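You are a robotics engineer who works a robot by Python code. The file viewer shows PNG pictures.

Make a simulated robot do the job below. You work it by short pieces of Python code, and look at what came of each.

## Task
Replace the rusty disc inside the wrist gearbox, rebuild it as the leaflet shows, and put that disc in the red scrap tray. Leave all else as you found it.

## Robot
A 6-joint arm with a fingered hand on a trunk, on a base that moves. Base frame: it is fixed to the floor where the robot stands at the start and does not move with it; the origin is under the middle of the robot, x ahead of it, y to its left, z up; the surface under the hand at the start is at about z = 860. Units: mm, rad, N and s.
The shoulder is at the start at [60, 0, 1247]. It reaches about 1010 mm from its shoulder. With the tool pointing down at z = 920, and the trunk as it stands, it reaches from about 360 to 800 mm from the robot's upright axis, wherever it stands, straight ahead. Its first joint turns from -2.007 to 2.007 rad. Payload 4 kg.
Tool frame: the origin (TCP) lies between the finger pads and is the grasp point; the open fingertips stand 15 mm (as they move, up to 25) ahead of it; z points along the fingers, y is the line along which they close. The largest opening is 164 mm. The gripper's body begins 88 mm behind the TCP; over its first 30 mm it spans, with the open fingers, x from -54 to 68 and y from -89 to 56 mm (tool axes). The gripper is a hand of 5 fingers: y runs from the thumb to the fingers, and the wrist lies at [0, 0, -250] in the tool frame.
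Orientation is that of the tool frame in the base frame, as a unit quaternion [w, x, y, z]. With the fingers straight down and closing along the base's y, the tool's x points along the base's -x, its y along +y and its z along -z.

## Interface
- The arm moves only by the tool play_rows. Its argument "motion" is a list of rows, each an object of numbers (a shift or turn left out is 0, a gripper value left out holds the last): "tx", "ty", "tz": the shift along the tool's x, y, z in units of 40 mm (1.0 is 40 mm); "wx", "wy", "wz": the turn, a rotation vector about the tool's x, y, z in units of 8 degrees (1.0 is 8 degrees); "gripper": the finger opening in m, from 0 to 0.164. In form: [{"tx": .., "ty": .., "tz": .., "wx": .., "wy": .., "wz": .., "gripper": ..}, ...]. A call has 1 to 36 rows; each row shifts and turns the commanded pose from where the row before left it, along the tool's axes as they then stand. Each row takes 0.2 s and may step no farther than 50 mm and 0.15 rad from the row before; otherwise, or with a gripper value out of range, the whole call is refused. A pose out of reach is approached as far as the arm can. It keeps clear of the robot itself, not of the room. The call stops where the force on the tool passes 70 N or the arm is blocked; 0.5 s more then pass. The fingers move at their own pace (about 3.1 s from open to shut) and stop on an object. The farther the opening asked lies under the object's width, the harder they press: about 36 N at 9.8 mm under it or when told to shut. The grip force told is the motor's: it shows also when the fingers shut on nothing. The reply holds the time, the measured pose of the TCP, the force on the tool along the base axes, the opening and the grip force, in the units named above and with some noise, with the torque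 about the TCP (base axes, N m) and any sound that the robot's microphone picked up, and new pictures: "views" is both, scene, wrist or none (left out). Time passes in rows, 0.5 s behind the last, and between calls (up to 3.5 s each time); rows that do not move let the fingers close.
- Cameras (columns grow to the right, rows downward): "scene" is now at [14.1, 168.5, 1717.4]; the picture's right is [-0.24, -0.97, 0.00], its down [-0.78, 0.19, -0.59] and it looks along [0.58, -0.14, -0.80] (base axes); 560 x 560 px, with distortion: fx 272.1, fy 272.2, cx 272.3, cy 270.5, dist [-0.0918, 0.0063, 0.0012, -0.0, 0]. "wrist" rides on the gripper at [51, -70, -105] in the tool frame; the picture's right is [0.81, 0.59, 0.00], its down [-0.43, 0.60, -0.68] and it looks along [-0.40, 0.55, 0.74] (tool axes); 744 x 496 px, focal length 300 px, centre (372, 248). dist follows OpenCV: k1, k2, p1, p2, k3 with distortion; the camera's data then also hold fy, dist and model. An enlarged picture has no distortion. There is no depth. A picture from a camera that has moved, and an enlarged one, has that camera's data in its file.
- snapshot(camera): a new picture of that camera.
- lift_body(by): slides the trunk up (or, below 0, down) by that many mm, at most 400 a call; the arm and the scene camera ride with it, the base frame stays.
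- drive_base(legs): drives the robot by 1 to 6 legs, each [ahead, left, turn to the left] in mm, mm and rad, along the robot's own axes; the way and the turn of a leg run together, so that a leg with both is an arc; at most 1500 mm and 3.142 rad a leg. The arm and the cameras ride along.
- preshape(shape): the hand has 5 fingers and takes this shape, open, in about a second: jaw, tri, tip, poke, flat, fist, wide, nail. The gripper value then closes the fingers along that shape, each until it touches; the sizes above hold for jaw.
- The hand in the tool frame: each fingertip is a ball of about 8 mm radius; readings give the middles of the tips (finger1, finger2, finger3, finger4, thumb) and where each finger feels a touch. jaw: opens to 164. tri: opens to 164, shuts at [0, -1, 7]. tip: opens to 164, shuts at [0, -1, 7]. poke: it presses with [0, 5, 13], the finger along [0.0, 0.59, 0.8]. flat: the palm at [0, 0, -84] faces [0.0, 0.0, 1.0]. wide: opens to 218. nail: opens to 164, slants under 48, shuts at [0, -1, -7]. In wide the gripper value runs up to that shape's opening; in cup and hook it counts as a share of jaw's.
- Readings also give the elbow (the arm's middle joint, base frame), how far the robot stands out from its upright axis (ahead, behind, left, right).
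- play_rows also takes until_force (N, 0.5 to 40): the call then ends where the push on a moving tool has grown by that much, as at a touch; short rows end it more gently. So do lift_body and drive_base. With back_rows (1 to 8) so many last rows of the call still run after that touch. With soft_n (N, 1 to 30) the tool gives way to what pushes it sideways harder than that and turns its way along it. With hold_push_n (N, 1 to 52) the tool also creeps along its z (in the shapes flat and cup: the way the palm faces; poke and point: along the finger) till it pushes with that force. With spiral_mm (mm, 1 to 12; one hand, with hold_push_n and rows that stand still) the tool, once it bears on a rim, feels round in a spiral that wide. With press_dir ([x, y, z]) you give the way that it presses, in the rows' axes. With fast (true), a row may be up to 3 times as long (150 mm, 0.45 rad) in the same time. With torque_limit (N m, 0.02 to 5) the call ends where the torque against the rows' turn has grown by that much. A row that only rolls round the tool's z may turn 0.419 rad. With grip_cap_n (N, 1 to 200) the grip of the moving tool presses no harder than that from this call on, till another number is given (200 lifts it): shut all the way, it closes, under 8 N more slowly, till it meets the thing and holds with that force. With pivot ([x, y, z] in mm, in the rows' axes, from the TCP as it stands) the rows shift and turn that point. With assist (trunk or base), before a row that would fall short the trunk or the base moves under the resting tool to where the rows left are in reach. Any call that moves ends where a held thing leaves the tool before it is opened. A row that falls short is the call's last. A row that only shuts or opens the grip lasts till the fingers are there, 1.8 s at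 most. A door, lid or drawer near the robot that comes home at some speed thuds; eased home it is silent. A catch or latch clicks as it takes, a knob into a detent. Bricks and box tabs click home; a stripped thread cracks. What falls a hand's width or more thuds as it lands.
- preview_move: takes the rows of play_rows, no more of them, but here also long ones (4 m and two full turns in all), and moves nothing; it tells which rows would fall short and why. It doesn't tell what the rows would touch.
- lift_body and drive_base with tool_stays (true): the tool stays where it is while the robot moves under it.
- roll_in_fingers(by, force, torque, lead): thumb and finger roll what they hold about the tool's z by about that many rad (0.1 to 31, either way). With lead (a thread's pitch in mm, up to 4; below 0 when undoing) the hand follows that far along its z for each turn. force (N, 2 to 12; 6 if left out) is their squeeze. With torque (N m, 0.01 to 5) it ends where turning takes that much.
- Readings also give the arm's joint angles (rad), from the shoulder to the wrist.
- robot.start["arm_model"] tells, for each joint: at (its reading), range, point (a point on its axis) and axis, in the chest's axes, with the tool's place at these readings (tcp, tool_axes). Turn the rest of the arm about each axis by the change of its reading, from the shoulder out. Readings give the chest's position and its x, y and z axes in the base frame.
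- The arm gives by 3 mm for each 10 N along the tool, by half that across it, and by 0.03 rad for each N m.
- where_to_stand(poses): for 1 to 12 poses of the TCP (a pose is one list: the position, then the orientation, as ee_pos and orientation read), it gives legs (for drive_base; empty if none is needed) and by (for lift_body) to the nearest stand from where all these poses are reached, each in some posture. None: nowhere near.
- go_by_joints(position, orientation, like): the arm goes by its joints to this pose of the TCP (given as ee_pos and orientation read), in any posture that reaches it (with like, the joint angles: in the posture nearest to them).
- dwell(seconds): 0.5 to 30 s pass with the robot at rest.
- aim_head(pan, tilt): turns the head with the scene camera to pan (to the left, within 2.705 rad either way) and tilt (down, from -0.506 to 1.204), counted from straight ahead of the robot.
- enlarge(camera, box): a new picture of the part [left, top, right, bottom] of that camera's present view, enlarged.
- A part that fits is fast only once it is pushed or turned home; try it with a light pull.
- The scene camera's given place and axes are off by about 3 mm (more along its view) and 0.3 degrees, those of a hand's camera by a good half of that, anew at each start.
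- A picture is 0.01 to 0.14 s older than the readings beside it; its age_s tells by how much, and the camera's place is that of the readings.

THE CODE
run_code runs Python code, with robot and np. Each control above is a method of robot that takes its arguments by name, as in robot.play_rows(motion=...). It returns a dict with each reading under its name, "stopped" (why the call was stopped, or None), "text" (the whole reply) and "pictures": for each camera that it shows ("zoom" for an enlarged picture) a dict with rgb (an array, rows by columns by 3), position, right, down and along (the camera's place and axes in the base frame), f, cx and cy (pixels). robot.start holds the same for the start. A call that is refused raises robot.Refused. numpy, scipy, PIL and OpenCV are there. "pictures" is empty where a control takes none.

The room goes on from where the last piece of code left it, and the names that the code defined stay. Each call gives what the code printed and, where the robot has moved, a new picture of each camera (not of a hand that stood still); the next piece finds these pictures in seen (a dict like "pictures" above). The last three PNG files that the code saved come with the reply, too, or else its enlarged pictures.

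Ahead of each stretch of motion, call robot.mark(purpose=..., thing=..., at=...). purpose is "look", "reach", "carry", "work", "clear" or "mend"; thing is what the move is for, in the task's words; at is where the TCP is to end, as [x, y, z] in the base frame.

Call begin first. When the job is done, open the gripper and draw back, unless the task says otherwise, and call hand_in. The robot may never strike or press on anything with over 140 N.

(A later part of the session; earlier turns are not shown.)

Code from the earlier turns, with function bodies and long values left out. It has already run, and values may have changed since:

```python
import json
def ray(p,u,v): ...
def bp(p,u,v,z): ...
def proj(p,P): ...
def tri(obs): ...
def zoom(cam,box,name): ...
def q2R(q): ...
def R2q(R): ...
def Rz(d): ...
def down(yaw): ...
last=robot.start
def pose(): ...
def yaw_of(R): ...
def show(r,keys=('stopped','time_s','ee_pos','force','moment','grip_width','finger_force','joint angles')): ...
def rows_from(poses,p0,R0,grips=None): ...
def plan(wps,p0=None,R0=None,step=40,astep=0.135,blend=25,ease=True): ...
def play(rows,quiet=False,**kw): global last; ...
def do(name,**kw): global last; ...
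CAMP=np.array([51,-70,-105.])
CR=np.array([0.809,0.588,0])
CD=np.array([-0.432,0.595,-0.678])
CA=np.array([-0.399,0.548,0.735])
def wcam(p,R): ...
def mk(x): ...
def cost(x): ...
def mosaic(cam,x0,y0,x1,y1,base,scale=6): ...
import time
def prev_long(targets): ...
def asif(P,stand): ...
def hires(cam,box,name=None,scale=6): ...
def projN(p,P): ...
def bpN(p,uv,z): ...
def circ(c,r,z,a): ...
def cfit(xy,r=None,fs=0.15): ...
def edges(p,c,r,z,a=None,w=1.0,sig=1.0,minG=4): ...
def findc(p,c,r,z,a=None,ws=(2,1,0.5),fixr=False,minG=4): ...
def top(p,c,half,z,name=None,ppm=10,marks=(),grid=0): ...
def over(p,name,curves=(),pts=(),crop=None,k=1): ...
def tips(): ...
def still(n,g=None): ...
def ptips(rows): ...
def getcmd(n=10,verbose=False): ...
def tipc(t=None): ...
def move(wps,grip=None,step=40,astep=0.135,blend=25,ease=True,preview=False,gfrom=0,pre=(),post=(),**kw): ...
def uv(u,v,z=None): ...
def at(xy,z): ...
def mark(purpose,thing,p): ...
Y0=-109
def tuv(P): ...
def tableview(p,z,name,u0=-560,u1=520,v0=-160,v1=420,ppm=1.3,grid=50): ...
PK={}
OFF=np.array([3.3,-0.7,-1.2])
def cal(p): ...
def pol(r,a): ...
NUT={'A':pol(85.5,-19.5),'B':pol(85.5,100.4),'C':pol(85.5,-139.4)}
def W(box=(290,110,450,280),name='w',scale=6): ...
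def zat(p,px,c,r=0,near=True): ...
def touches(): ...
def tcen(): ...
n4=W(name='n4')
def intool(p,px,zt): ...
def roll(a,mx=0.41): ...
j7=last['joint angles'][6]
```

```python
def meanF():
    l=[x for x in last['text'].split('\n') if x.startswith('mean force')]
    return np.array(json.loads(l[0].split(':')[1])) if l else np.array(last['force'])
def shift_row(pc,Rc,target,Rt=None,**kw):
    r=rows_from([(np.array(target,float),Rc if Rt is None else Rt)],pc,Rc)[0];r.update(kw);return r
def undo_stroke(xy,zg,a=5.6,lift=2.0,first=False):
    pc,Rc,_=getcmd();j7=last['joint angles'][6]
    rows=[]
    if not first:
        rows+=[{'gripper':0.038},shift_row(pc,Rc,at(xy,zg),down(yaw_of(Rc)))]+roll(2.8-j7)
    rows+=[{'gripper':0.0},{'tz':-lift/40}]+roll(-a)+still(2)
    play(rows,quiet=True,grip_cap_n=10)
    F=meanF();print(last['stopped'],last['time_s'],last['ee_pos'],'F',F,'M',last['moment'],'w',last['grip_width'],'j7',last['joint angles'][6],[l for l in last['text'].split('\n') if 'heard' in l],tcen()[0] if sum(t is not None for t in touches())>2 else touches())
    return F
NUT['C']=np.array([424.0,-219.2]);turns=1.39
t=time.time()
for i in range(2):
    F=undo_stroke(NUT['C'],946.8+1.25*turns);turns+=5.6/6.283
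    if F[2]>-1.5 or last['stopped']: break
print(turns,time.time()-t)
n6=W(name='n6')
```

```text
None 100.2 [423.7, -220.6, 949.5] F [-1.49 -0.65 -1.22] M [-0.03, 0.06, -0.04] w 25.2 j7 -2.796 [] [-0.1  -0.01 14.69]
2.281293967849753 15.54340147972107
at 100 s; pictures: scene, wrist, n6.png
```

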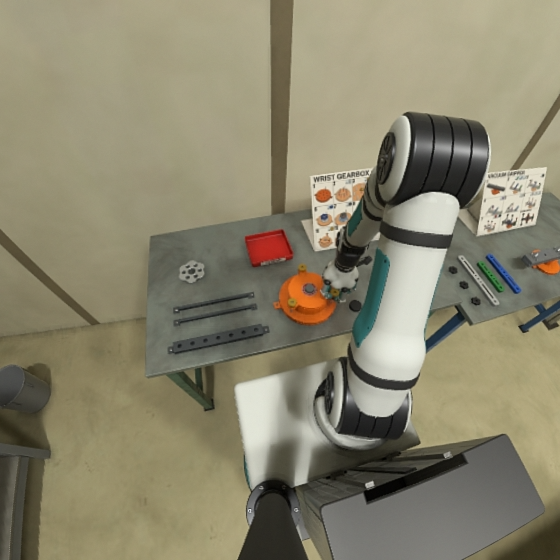

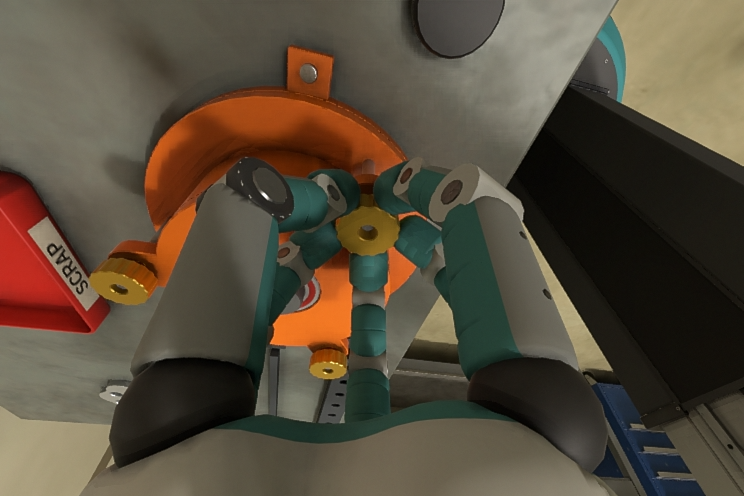

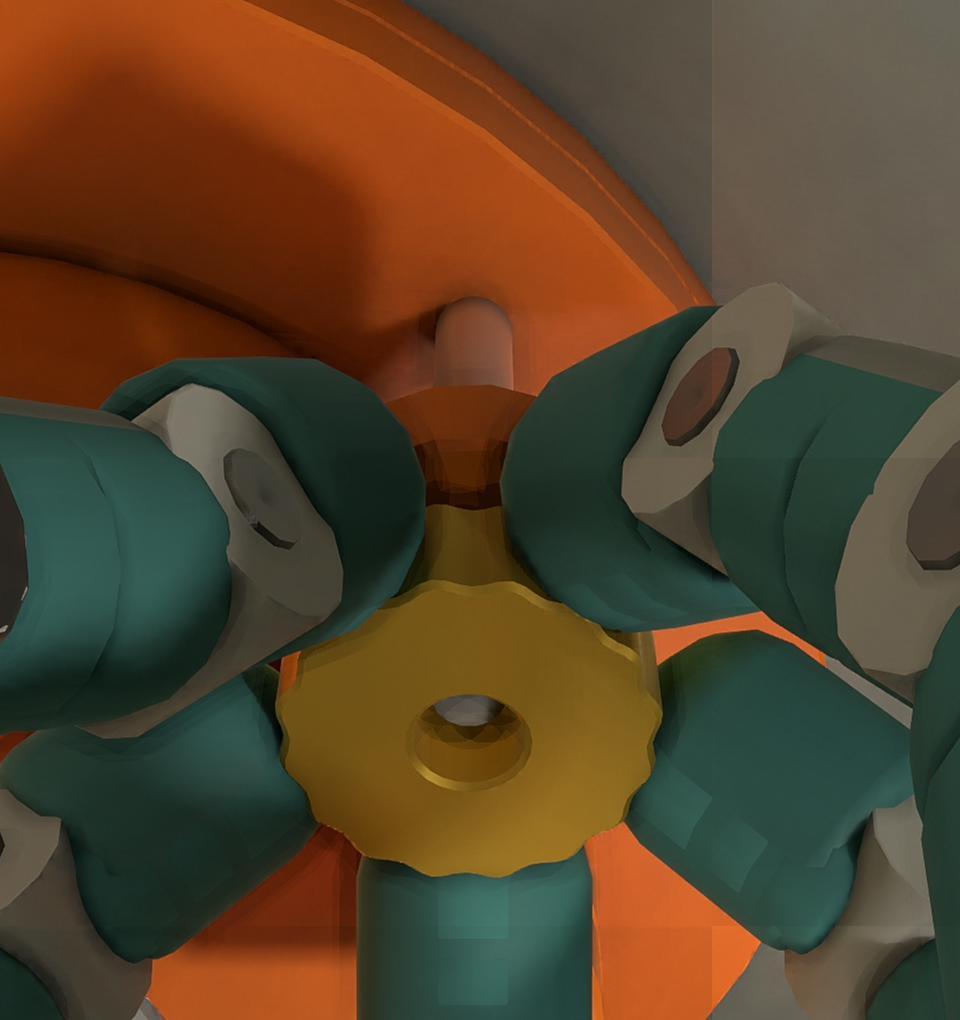

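```python
for i in range(4):
    F=undo_stroke(NUT['C'],946.8+1.25*turns,lift=3.0);turns+=5.6/6.283
    if F[2]>-2.0 or last['stopped']: break
print(turns)
n6=W(name='n6')
```

```text
None 109.5 [424.9, -219.2, 951.9] F [ 0.68 -0.12 -4.  ] M [0.0, -0.04, -0.05] w 24.7 j7 -2.798 [] [ 0.35 -0.19 14.35]
None 119.5 [424.5, -220.3, 954.1] F [-0.23 -0.27 -0.18] M [-0.02, 0.01, 0.03] w 22.8 j7 -2.794 [] [-0.18  0.02 14.52]
4.06388190354926
at 120 s; pictures: scene, wrist, n6.png
```

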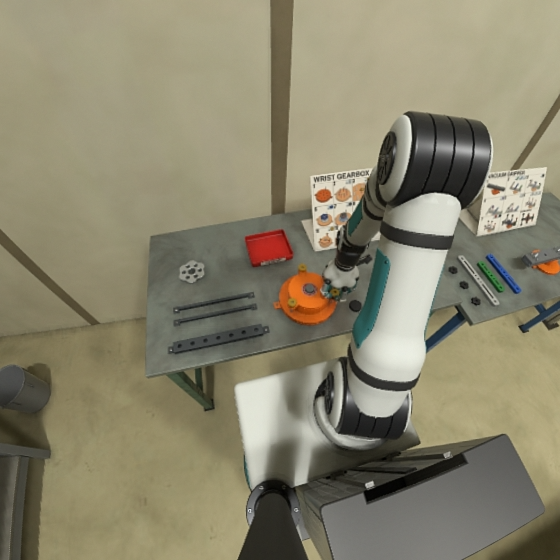

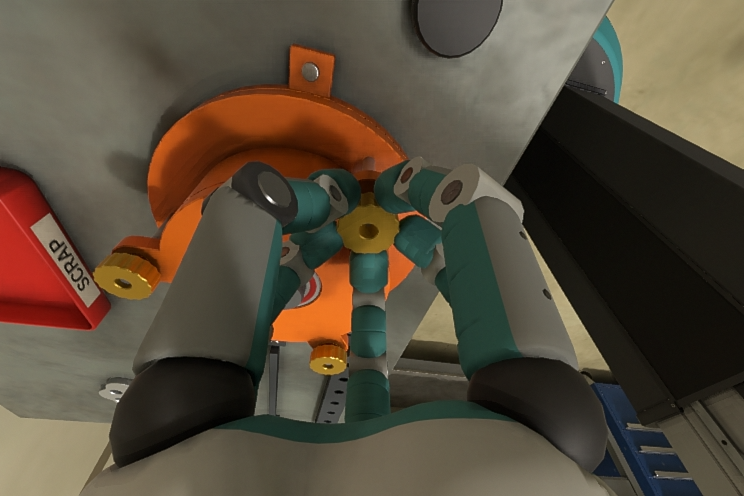

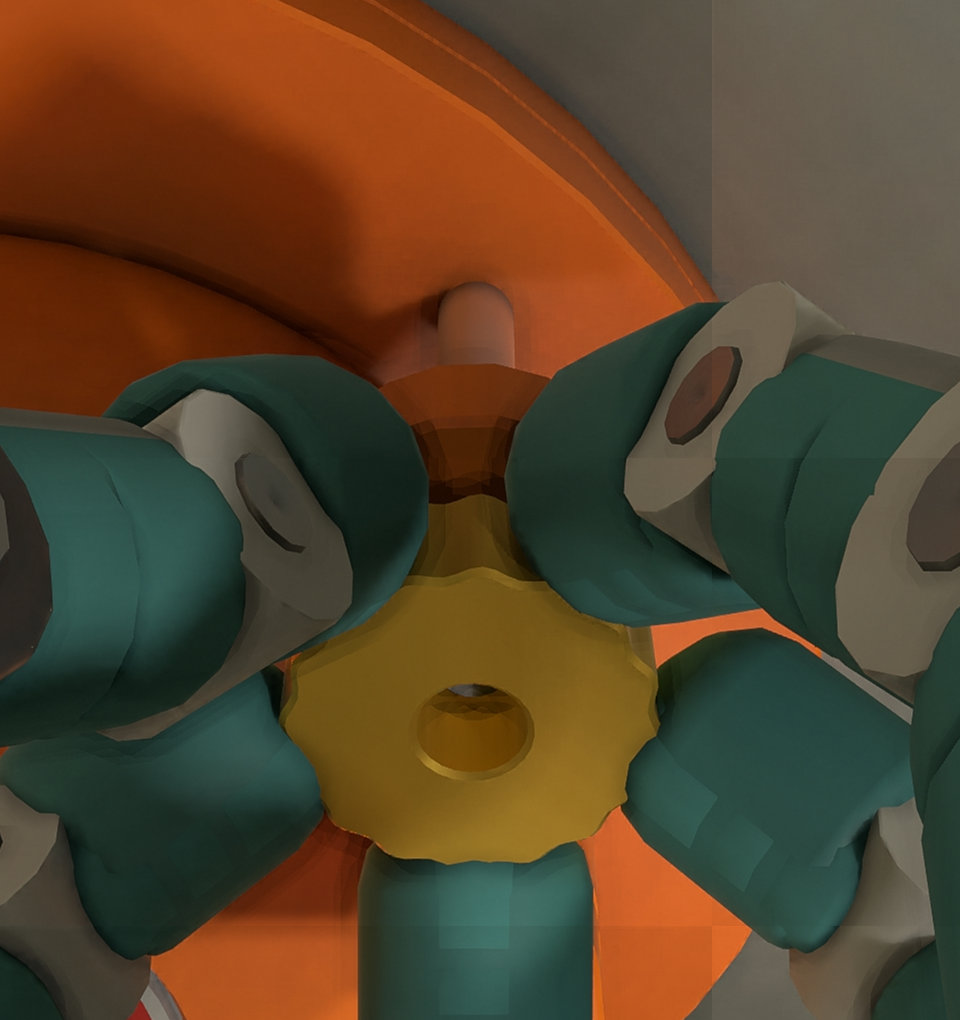

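```python
play([{'tz':-1/40},{'tz':-1/40},{},{}])
n7=W(name='n7')
```

```text
{'stopped': None, 'time_s': 120.6, 'ee_pos': [424.0, -217.9, 957.3], 'force': [0.8, -0.5, -0.8], 'moment': [-0.03, 0.01, 0.01], 'grip_width': 22.8, 'finger_force': 6.9, 'joint angles': [0.379, 0.417, 0.0, 2.274, -0.007, 0.45, -2.794]} yaw 29.8 zaxis [  -0.1   -0.4 -100. ]
   > mean force: [-0.02, 0.04, -0.73]
   > touch: [[13.1, -4.6, 6.8], [9.4, 11.9, 6.6], [-8.7, 12.6, 5.9], [-13.9, -3.8, 6.3], [-0.4, -13.8, 7.2]]
   > joints allow a turn about the tool's z of: [5.76, -0.175]
at 121 s; pictures: scene, wrist, n7.png
```

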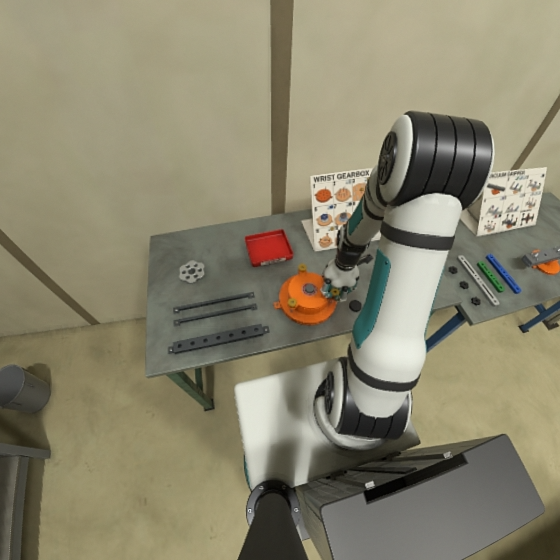

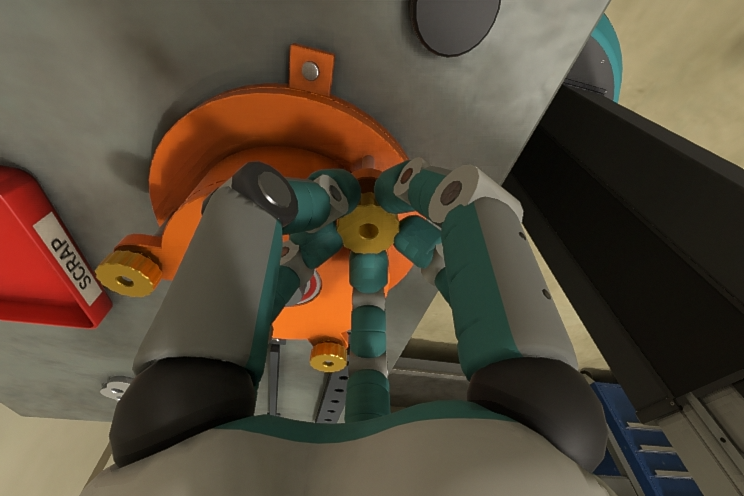

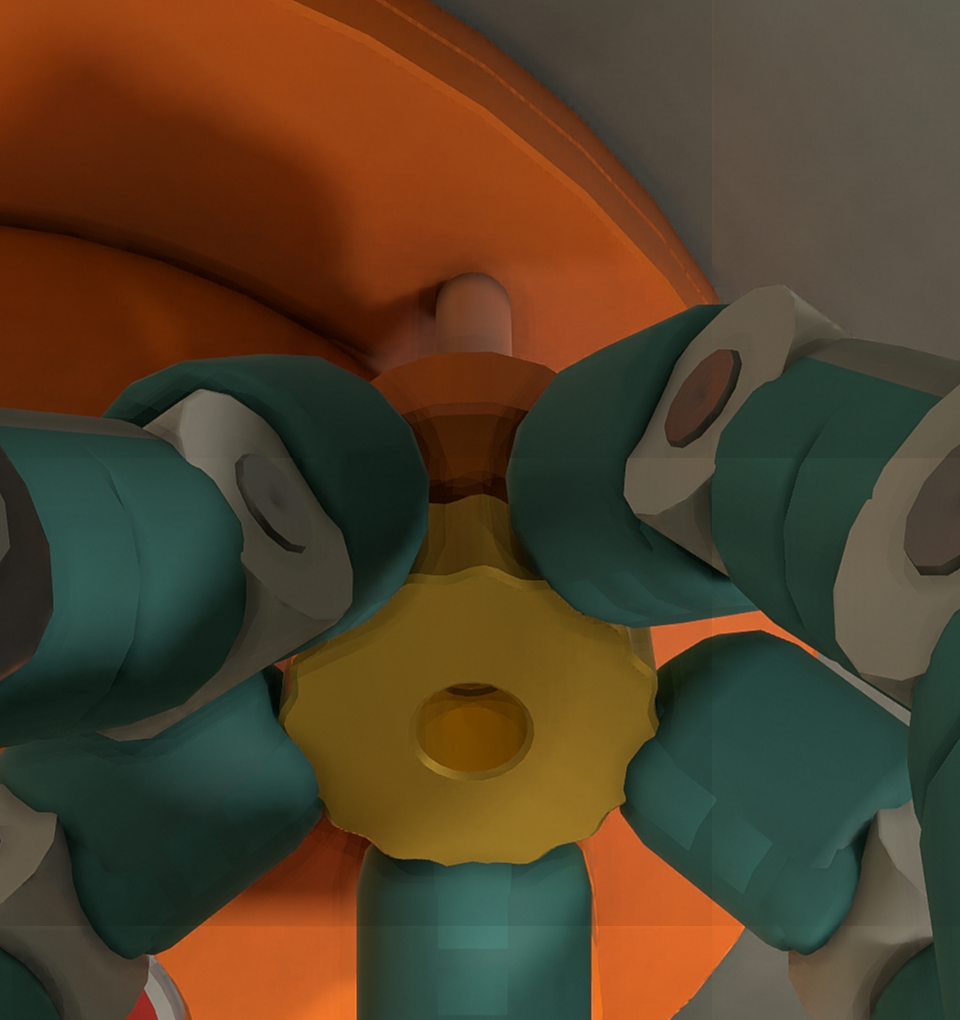

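```python
pk=uv(-225,-80)
mark('carry','thumb nut, front right',at(pk,877))
move([(at(NUT['C'],975),down(22)),(at(pk,965),down(-40)),(at(pk,886),down(-70))],blend=15)
n8=W(name='n8')
move([(at(pk,872),down(-70))],step=3,until_force=2)
print(tips())
n9=W(name='n9')
```

```text
{'stopped': None, 'time_s': 124.0, 'ee_pos': [342.4, -351.1, 886.5], 'force': [0.0, 0.0, -1.1], 'moment': [-0.05, 0.0, 0.03], 'grip_width': 22.6, 'finger_force': 9.9, 'joint angles': [0.733, 0.682, 0.0, 2.07, -0.007, 0.387, -1.41]} yaw -70.0 zaxis [  -0.2   -0.3 -100. ]
   > touch: [[12.9, -4.6, 8.0], [8.9, 12.3, 5.3], [-10.4, 12.4, 6.9], [-13.9, -4.5, 6.3], [0.9, -13.8, 7.5]]
   > joints allow a turn about the tool's z of: [4.363, -1.571]
{'stopped': "stopped in row 5: the force on the tool changed by as much as was asked; the commanded pose now lies on the row's line, as far along as the tool got", 'time_s': 125.5, 'ee_pos': [342.2, -351.4, 878.2], 'force': [0.2, -0.2, 0.7], 'moment': [0.01, -0.01, 0.0], 'grip_width': 23.3, 'finger_force': 10.3, 'joint angles': [0.735, 0.702, 0.0, 2.065, -0.005, 0.374, -1.414]} yaw -69.9 zaxis [  -0.2   -0.3 -100. ]
   > touch: [[13.0, -4.0, 7.3], [9.6, 11.8, 4.7], [-10.4, 12.0, 7.3], [-14.2, -4.0, 6.4], [-0.4, -13.7, 6.1]]
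   > joints allow a turn about the tool's z of: [4.363, -1.571]
   > stopped in row 5: the force on the tool changed by as much as was asked; the commanded pose now lies on the row's line, as far along as the tool got
[[ 18.3  -6.3   6.4]
 [ 12.2  15.9   6.5]
 [-11.9  17.3   5. ]
 [-19.   -6.1   6.1]
 [ -0.1 -19.1   6.8]]
at 126 s; pictures: scene, wrist, n8.png, n9.png
```

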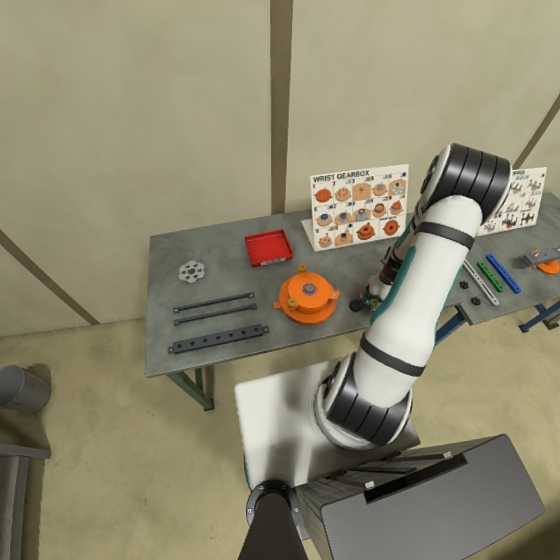

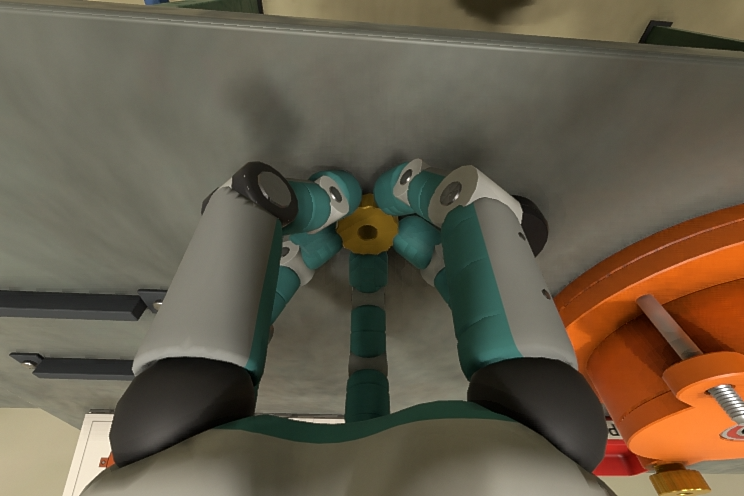

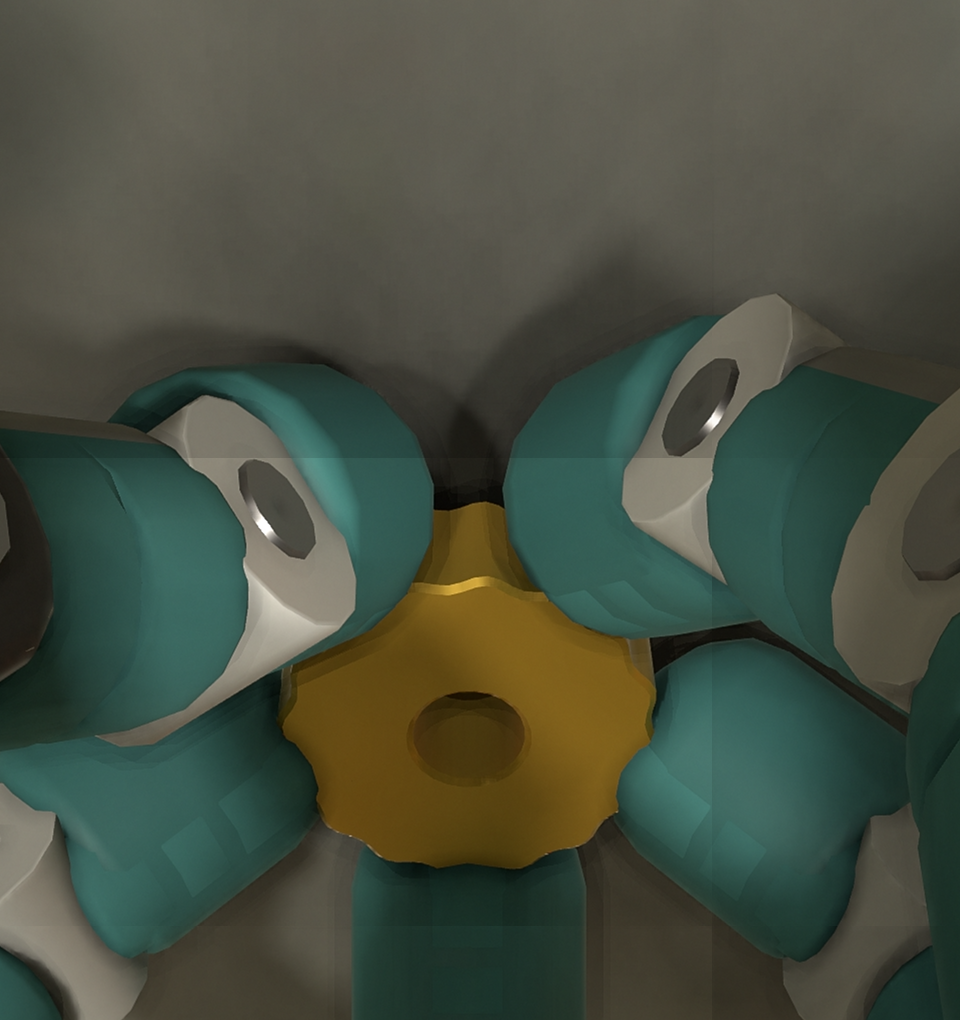

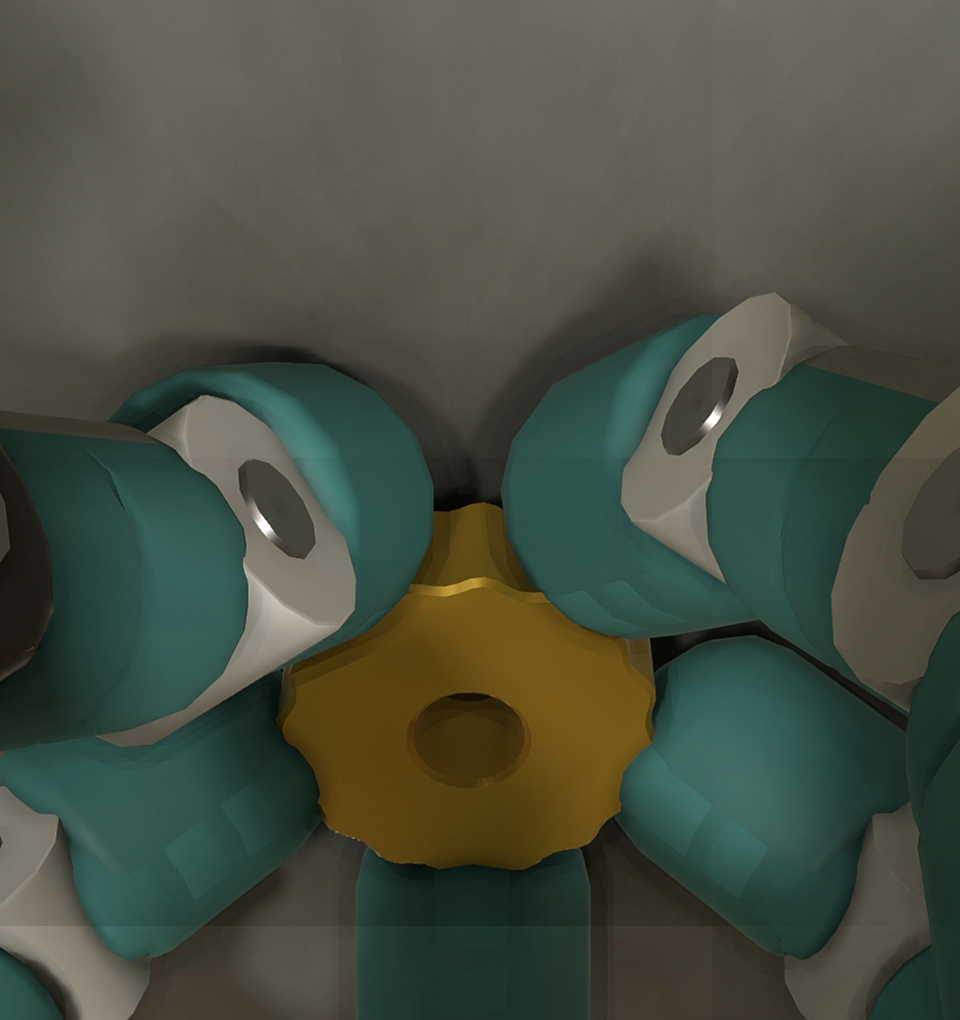

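```python
PK['nutC']=(getcmd()[0],-70);print(PK)
mark('clear','thumb nut, front right',at(pk,920))
play([{'gripper':0.042}],quiet=True)
mark('reach','thumb nut, far',at(NUT['A'],946))
NUT['A']=pol(85.2,-20.2)
move([(at(pk,945),down(-85)),(at(uv(-150,-30),985),down(-120)),(at(NUT['A'],985),down(-185)),(at(NUT['A'],968),down(-190))],blend=20)
n1=W(name='n1')
def nutfit(p,c,z,r=14.75):
    x,uvv,q=findc(p,c,r,z,ws=(2.0,1.2,1.0),minG=2);return x,q
```

```text
{'cap': (array([ 372.2, -293.4,  875.3]), -109), 'nutC': (array([ 341.42, -351.45,  878.08]), -70)}
{'stopped': None, 'time_s': 130.8, 'ee_pos': [571.1, -191.6, 968.3], 'force': [0.9, 0.2, -0.1], 'moment': [0.02, -0.02, -0.02], 'grip_width': 42.6, 'finger_force': 0.0, 'joint angles': [0.147, 0.572, 0.0, 1.934, -0.002, 0.632, 1.271]} yaw 169.9 zaxis [   0.2   -0.2 -100. ]
   > joints allow a turn about the tool's z of: [1.745, -4.189]
at 131 s; pictures: scene, wrist, n1.png
```

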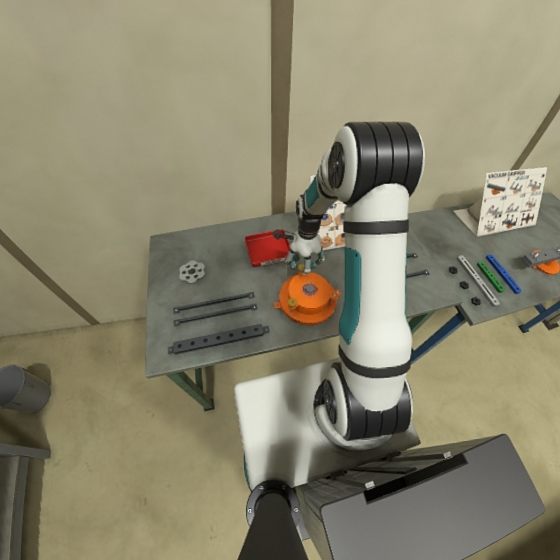

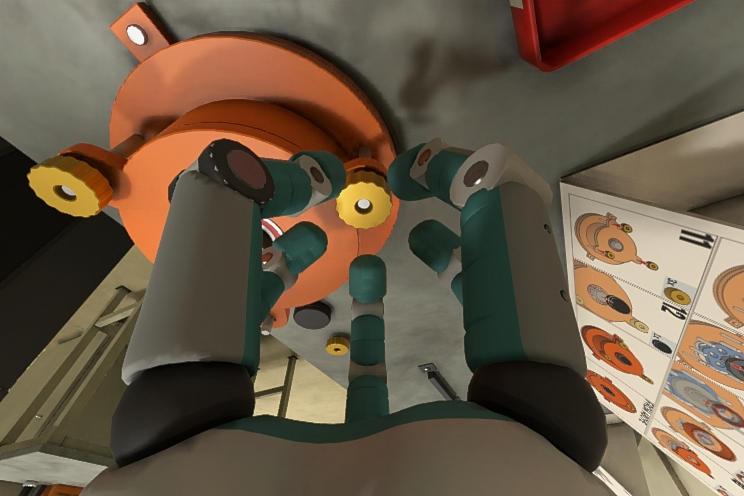

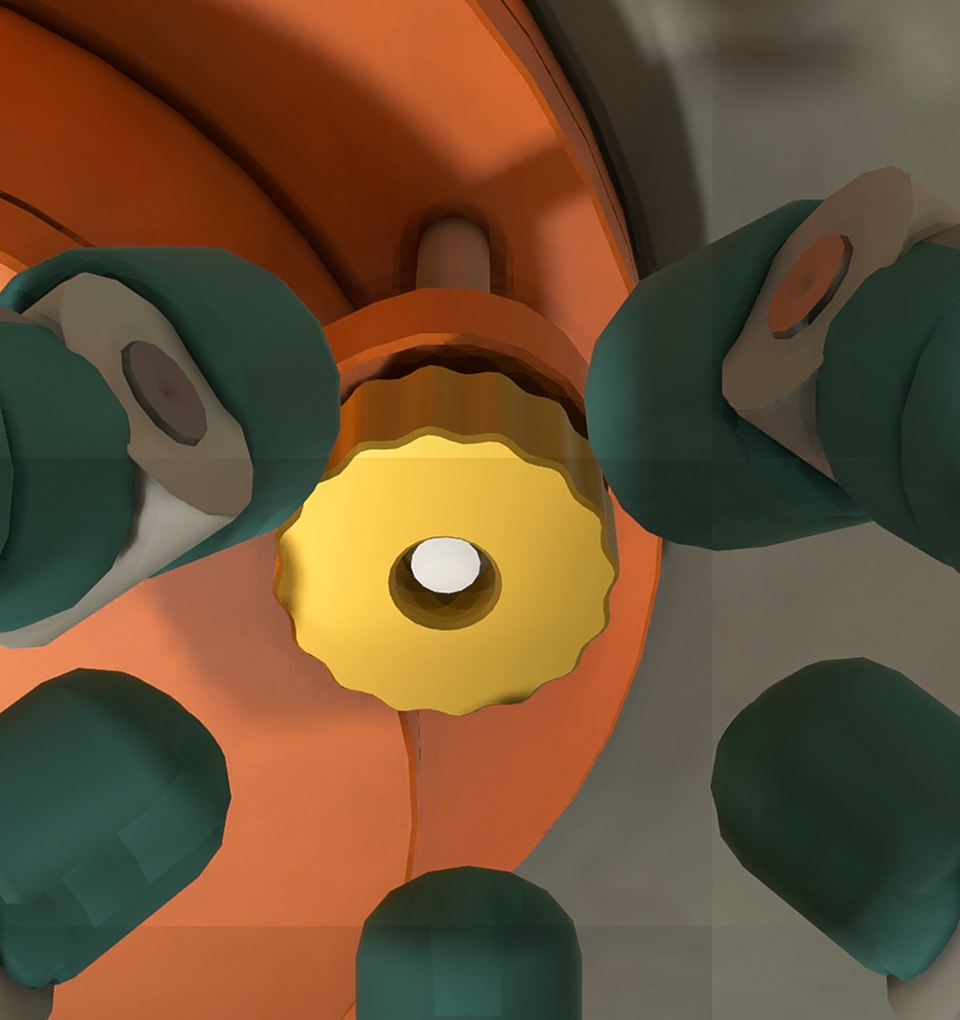

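```python
pc,Rc,_=getcmd(verbose=True)
o=intool(n1,(445,583),pc[2]+0.2-947);print(o,pc+Rc@o,bpN(n1,(445,583),947))
NUT['A']=(pc+Rc@o)[:2]
move([(at(NUT['A'],946.6),down(-190))],grip=38,step=15,post=[{'gripper':0.0},{},{}],grip_cap_n=10)
print(tcen(),cfit(tips()[:,:2],fs=1)[0])
n2=W(name='n2')
mark('work','thumb nut, far',at(NUT['A'],955))
for k in range(3):
    play([{'wz':-0.5}],quiet=True);print(last['moment'],last['joint angles'][6],last['force'])
```

```text
cmd [ 570.23 -194.19  968.24] yaw 170.00 z [  -0.03   -0.02 -100.  ] rms 0.28 10
[-1.45 -1.38 21.44] [ 569.03 -192.59  946.8 ] [ 569.39 -191.12  947.  ]
{'stopped': None, 'time_s': 133.7, 'ee_pos': [568.9, -193.3, 946.6], 'force': [1.9, 2.5, 0.6], 'moment': [0.03, 0.01, 0.01], 'grip_width': 24.3, 'finger_force': 10.3, 'joint angles': [0.148, 0.616, 0.0, 1.934, 0.0, 0.588, 1.265]} yaw 170.0 zaxis [   0.2   -0.  -100. ]
   > mean force: [0.29, 0.42, -0.02]
   > touch: [[14.1, -5.6, 5.9], [9.0, 10.9, 6.1], [-9.4, 11.3, 6.7], [-13.1, -4.4, 6.5], [1.3, -13.9, 7.0]]
   > joints allow a turn about the tool's z of: [1.745, -4.189]
(array([ 0.35,  0.21, 14.36]), np.float64(6.44), 5) [-0.16  0.   19.94]
[-0.02, 0.0, -0.03] 1.197 [1.5, 0.7, 0.2]
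[0.03, 0.01, -0.03] 1.127 [1.7, 0.4, 0.4]
[-0.01, 0.0, -0.01] 1.065 [0.8, 0.0, 0.4]
at 136 s; pictures: scene, wrist, n2.png
```

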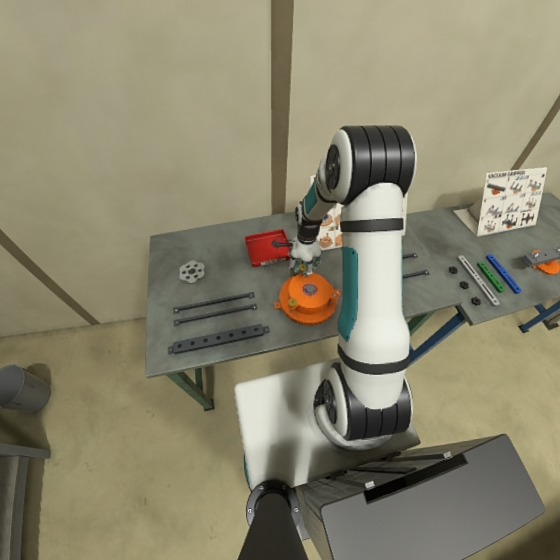

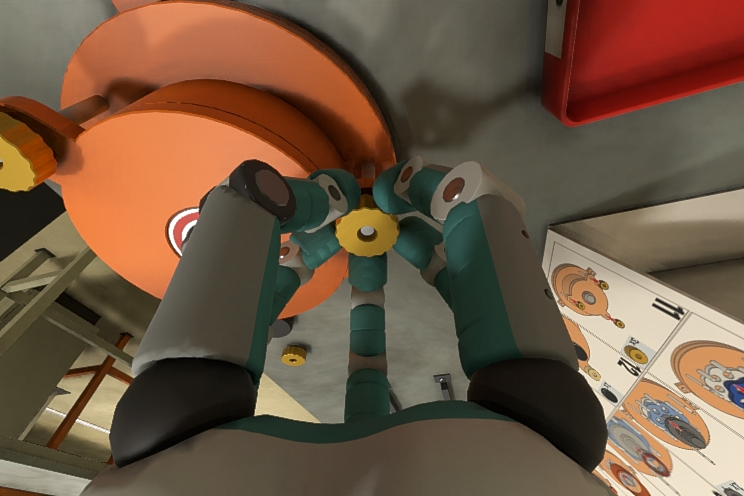

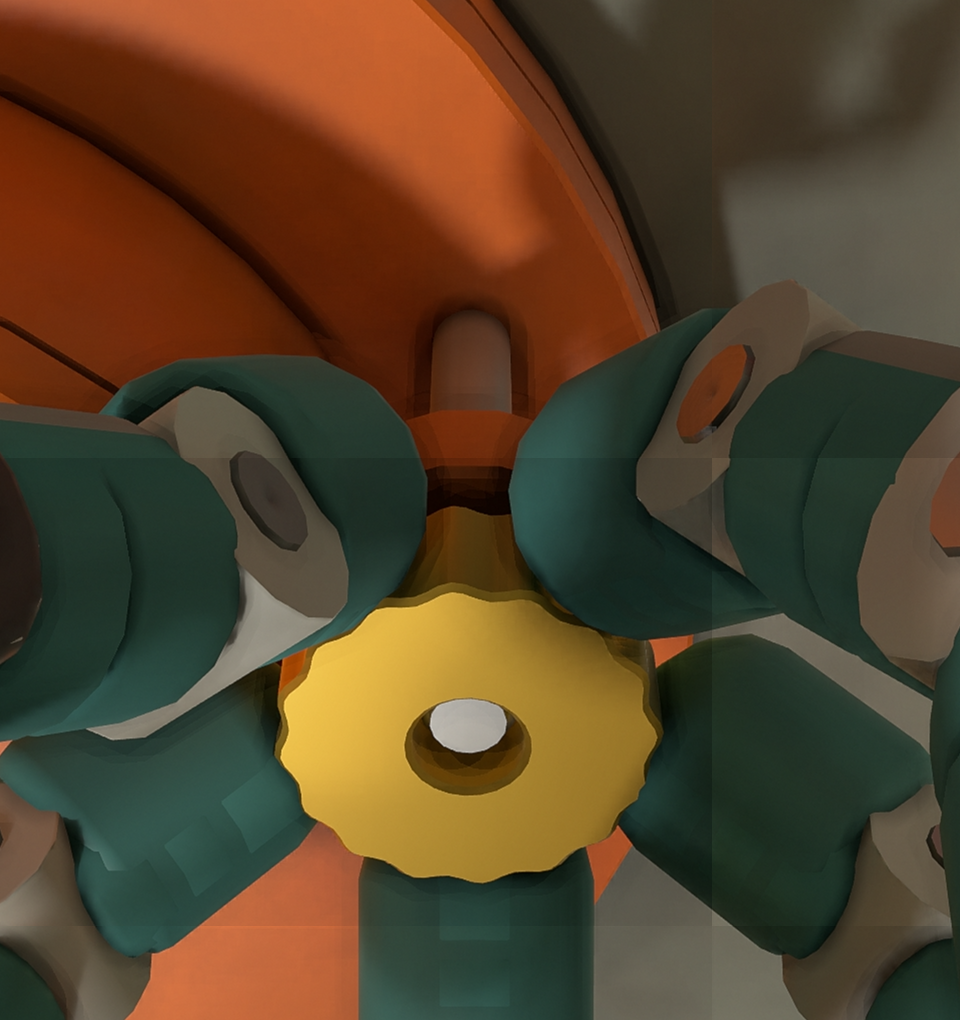

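```python
def unscrew(xy,turns0):
    j7=last['joint angles'][6];a=j7+2.8
    play([{'tz':-0.7/40}]+roll(-a),quiet=True);turns=turns0+a/6.283
    while True:
        final=turns+5.6/6.283>3.15
        F=undo_stroke(xy,max(946.6,945.6+1.25*turns),lift=2.8 if final else 1.1);turns+=5.6/6.283
        print('turns %.2f'%turns)
        if last['stopped'] or (final and F[2]>-1.6) or turns>5: break
    return turns
unscrew(NUT['A'],0.033)
n3=W(name='n3')
```

```text
None 147.3 [568.9, -192.0, 948.5] F [-3.45  0.05  0.01] M [0.04, -0.02, -0.03] w 23.2 j7 -2.803 [] [-1.47 -0.08 14.2 ]
turns 1.54
None 156.5 [569.0, -192.0, 947.9] F [ 0.93  0.6  -0.2 ] M [0.0, -0.01, -0.02] w 23.2 j7 -2.796 [] [ 0.08  0.67 14.25]
turns 2.43
None 165.5 [568.4, -192.1, 950.8] F [-0.75  1.87 -3.33] M [0.07, 0.0, -0.02] w 23.2 j7 -2.808 [] [-0.11  0.18 14.04]
turns 3.32
None 175.3 [570.2, -192.4, 953.5] F [-0.5   0.78 -1.06] M [-0.04, 0.01, -0.03] w 21.7 j7 -2.805 [] [-0.65  0.6  14.7 ]
turns 4.21
at 175 s; pictures: scene, wrist, n3.png
```

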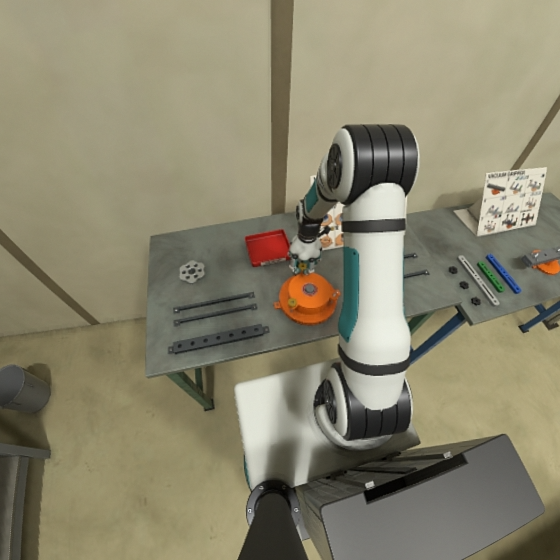

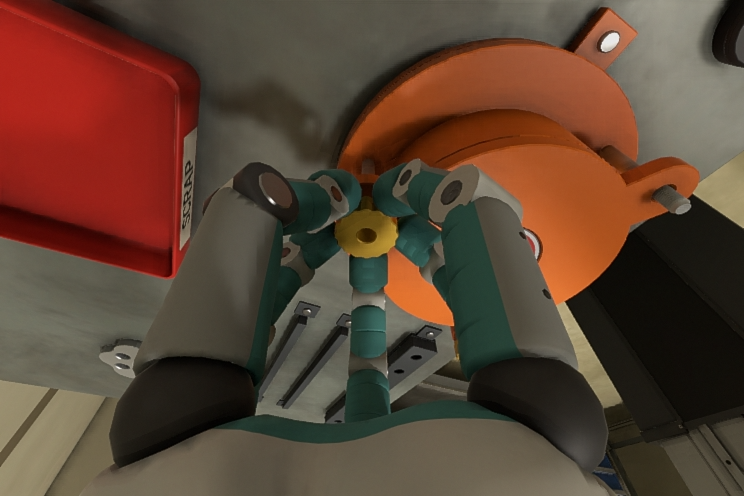

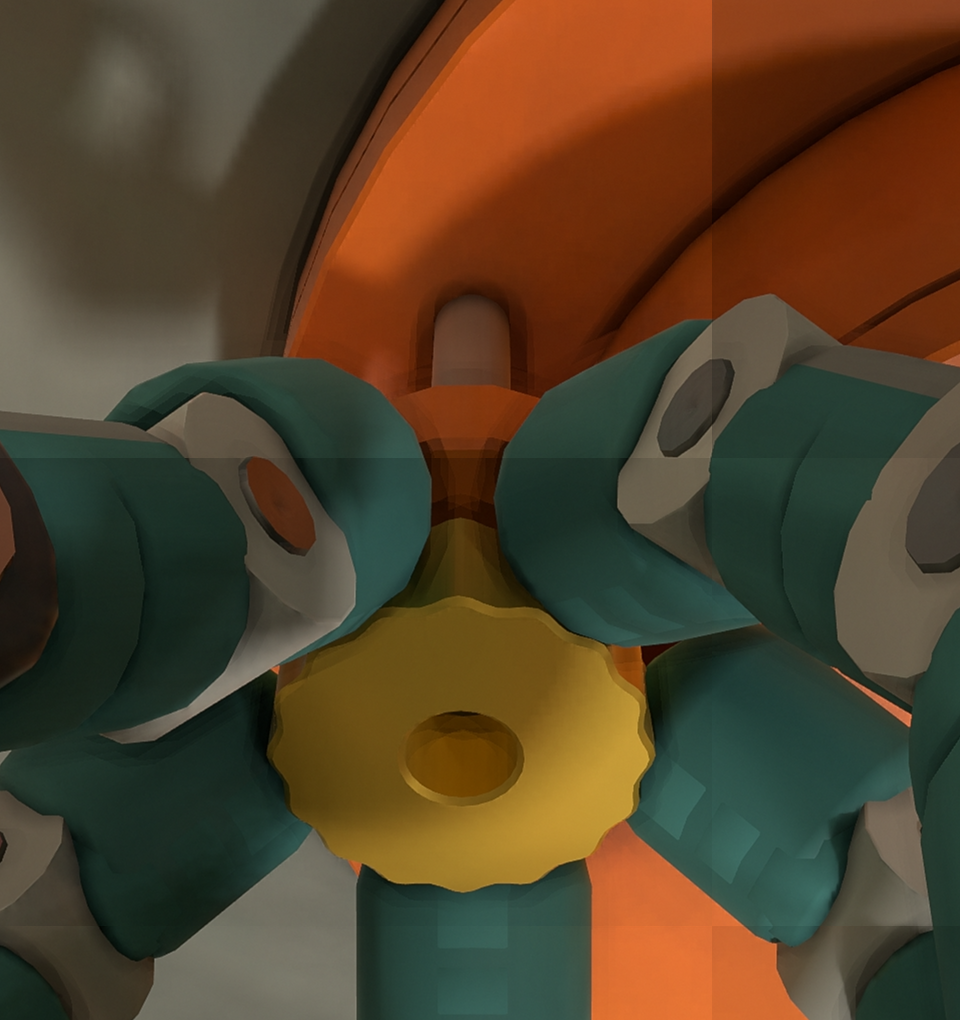

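```python
def park_nut(key,label,pk,yaw=-70):
    pc,Rc,_=getcmd();y0=yaw_of(Rc)
    mark('carry',label,at(pk,877))
    d=np.linalg.norm(pk-pc[:2])
    move([(at(pc[:2],980),down(y0-8)),(at(pk,975),down(yaw+15)),(at(pk,884),down(yaw))],blend=15)
    move([(at(pk,872),down(yaw))],step=3,until_force=2)
    PK[key]=(getcmd()[0],yaw)
    mark('clear',label,at(pk,920))
    play([{'gripper':0.042}],quiet=True)
pk=uv(-282,-80)
park_nut('nutA','thumb nut, far',pk)
NUT['B']=pol(85,100)+[-1,0.5]
mark('reach','thumb nut, front left',at(NUT['B'],946))
move([(at(pk,945),down(-85)),(at(uv(-150,-65),985),down(-120)),(at(NUT['B'],985),down(-188)),(at(NUT['B'],968),down(-193))],blend=20)
n1=W(name='n1')
```

```text
{'stopped': None, 'time_s': 179.6, 'ee_pos': [321.6, -406.9, 884.7], 'force': [-0.1, 0.1, -0.8], 'moment': [0.02, -0.01, 0.02], 'grip_width': 21.2, 'finger_force': 9.2, 'joint angles': [0.827, 0.744, 0.0, 1.937, 0.007, 0.459, -1.52]} yaw -69.7 zaxis [   0.6    0.1 -100. ]
   > touch: [[12.5, -3.3, 6.2], [8.3, 11.8, 7.0], [-9.5, 12.4, 5.8], [-14.8, -4.3, 7.3], [-1.0, -14.5, 7.0]]
   > joints allow a turn about the tool's z of: [4.538, -1.396]
{'stopped': "stopped in row 6: the force on the tool changed by as much as was asked; the commanded pose now lies on the row's line, as far along as the tool got", 'time_s': 181.2, 'ee_pos': [321.5, -407.0, 876.8], 'force': [0.1, -0.3, 0.7], 'moment': [0.0, 0.03, -0.01], 'grip_width': 21.2, 'finger_force': 9.4, 'joint angles': [0.827, 0.763, 0.0, 1.934, 0.007, 0.445, -1.52]} yaw -69.6 zaxis [   0.6    0.1 -100. ]
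   > touch: [[13.0, -4.9, 6.2], [8.4, 12.5, 6.8], [-8.9, 12.0, 6.2], [-15.1, -5.2, 7.7], [-1.2, -13.9, 7.6]]
   > joints allow a turn about the tool's z of: [4.538, -1.396]
   > stopped in row 6: the force on the tool changed by as much as was asked; the commanded pose now lies on the row's line, as far along as the tool got
{'stopped': None, 'time_s': 187.2, 'ee_pos': [475.1, -79.3, 968.0], 'force': [0.5, 0.5, -0.2], 'moment': [-0.01, 0.0, -0.02], 'grip_width': 42.0, 'finger_force': 0.0, 'joint angles': [-0.007, 0.34, 0.0, 2.354, 0.002, 0.449, 1.468]} yaw 167.0 zaxis [  -0.2    0.  -100. ]
   > joints allow a turn about the tool's z of: [1.571, -4.363]
at 187 s; pictures: scene, wrist, n1.png
```

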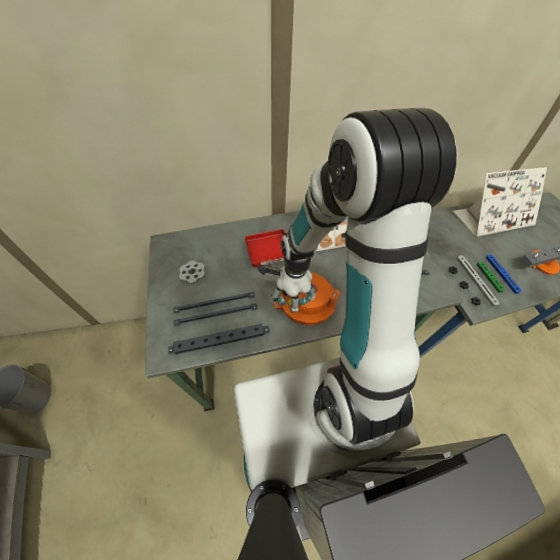

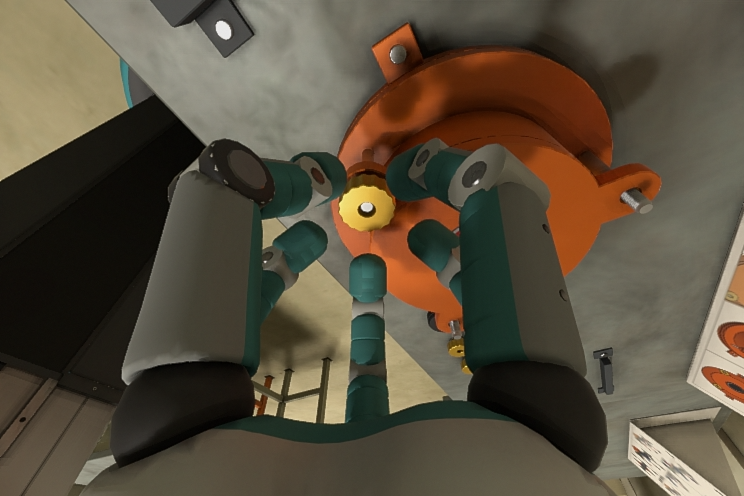

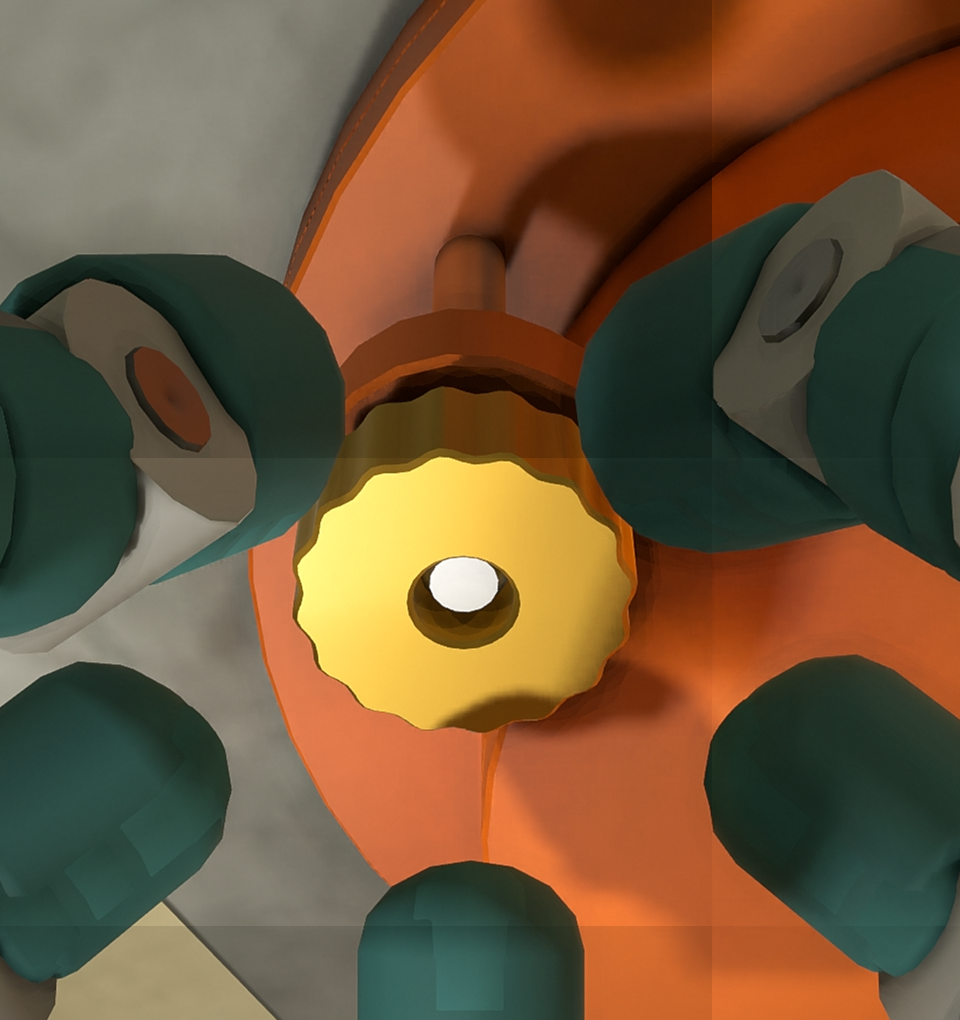

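```python
pc,Rc,_=getcmd(verbose=True)
o=intool(n1,(464,603),pc[2]+0.2-947);print(o,pc+Rc@o,bpN(n1,(464,603),947))
NUT['B']=(pc+Rc@o)[:2]
move([(at(NUT['B'],946.6),down(-193))],grip=38,step=15,post=[{'gripper':0.0}],grip_cap_n=10)
print(tcen(),cfit(tips()[:,:2],fs=1)[0])
nB0=W(name='nB0')
mark('work','thumb nut, front left',at(NUT['B'],955))
unscrew(NUT['B'],0.0)
n3=W(name='n3')
print(NUT,np.mean(list(NUT.values()),0))
```

```text
cmd [474.21 -80.47 968.2 ] yaw 167.05 z [  -0.03    0.08 -100.  ] rms 0.27 10
[-1.36  1.23 21.4 ] [472.6  -81.35 946.8 ] [474.66 -80.37 947.  ]
{'stopped': None, 'time_s': 189.2, 'ee_pos': [472.2, -80.5, 945.5], 'force': [-0.5, 1.6, 0.9], 'moment': [0.0, 0.01, 0.02], 'grip_width': 25.5, 'finger_force': 7.0, 'joint angles': [-0.002, 0.403, 0.0, 2.351, 0.0, 0.389, 1.464]} yaw 167.0 zaxis [  -0.2    0.  -100. ]
   > touch: [[13.9, -5.7, 6.1], [8.2, 11.8, 5.7], [-8.4, 11.3, 6.6], [-14.3, -3.9, 7.2], [1.1, -16.2, 7.1]]
   > joints allow a turn about the tool's z of: [1.571, -4.363]
(array([ 0.12, -0.97, 14.92]), np.float64(6.539999999999999), 5) [-0.16 -0.92 20.54]
None 201.2 [472.4, -81.1, 947.9] F [1.41 2.45 2.15] M [0.04, -0.01, -0.02] w 23.5 j7 -2.806 [] [-0.9   0.66 14.53]
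turns 1.57
None 210.2 [473.9, -81.1, 949.7] F [-0.36 -0.08 -0.82] M [0.01, 0.01, -0.01] w 21.7 j7 -2.784 [] [-0.33  0.64 14.52]
turns 2.46
None 219.5 [472.1, -80.7, 950.6] F [-0.88  2.98 -0.3 ] M [0.03, 0.06, 0.0] w 25.4 j7 -2.815 [] [ 0.24 -0.83 14.61]
turns 3.35
{'A': array([ 569.03, -192.59]), 'B': array([472.6 , -81.35]), 'C': array([ 424. , -219.2])} [ 488.54 -164.38]
at 220 s; pictures: scene, wrist, nB0.png, n3.png
```

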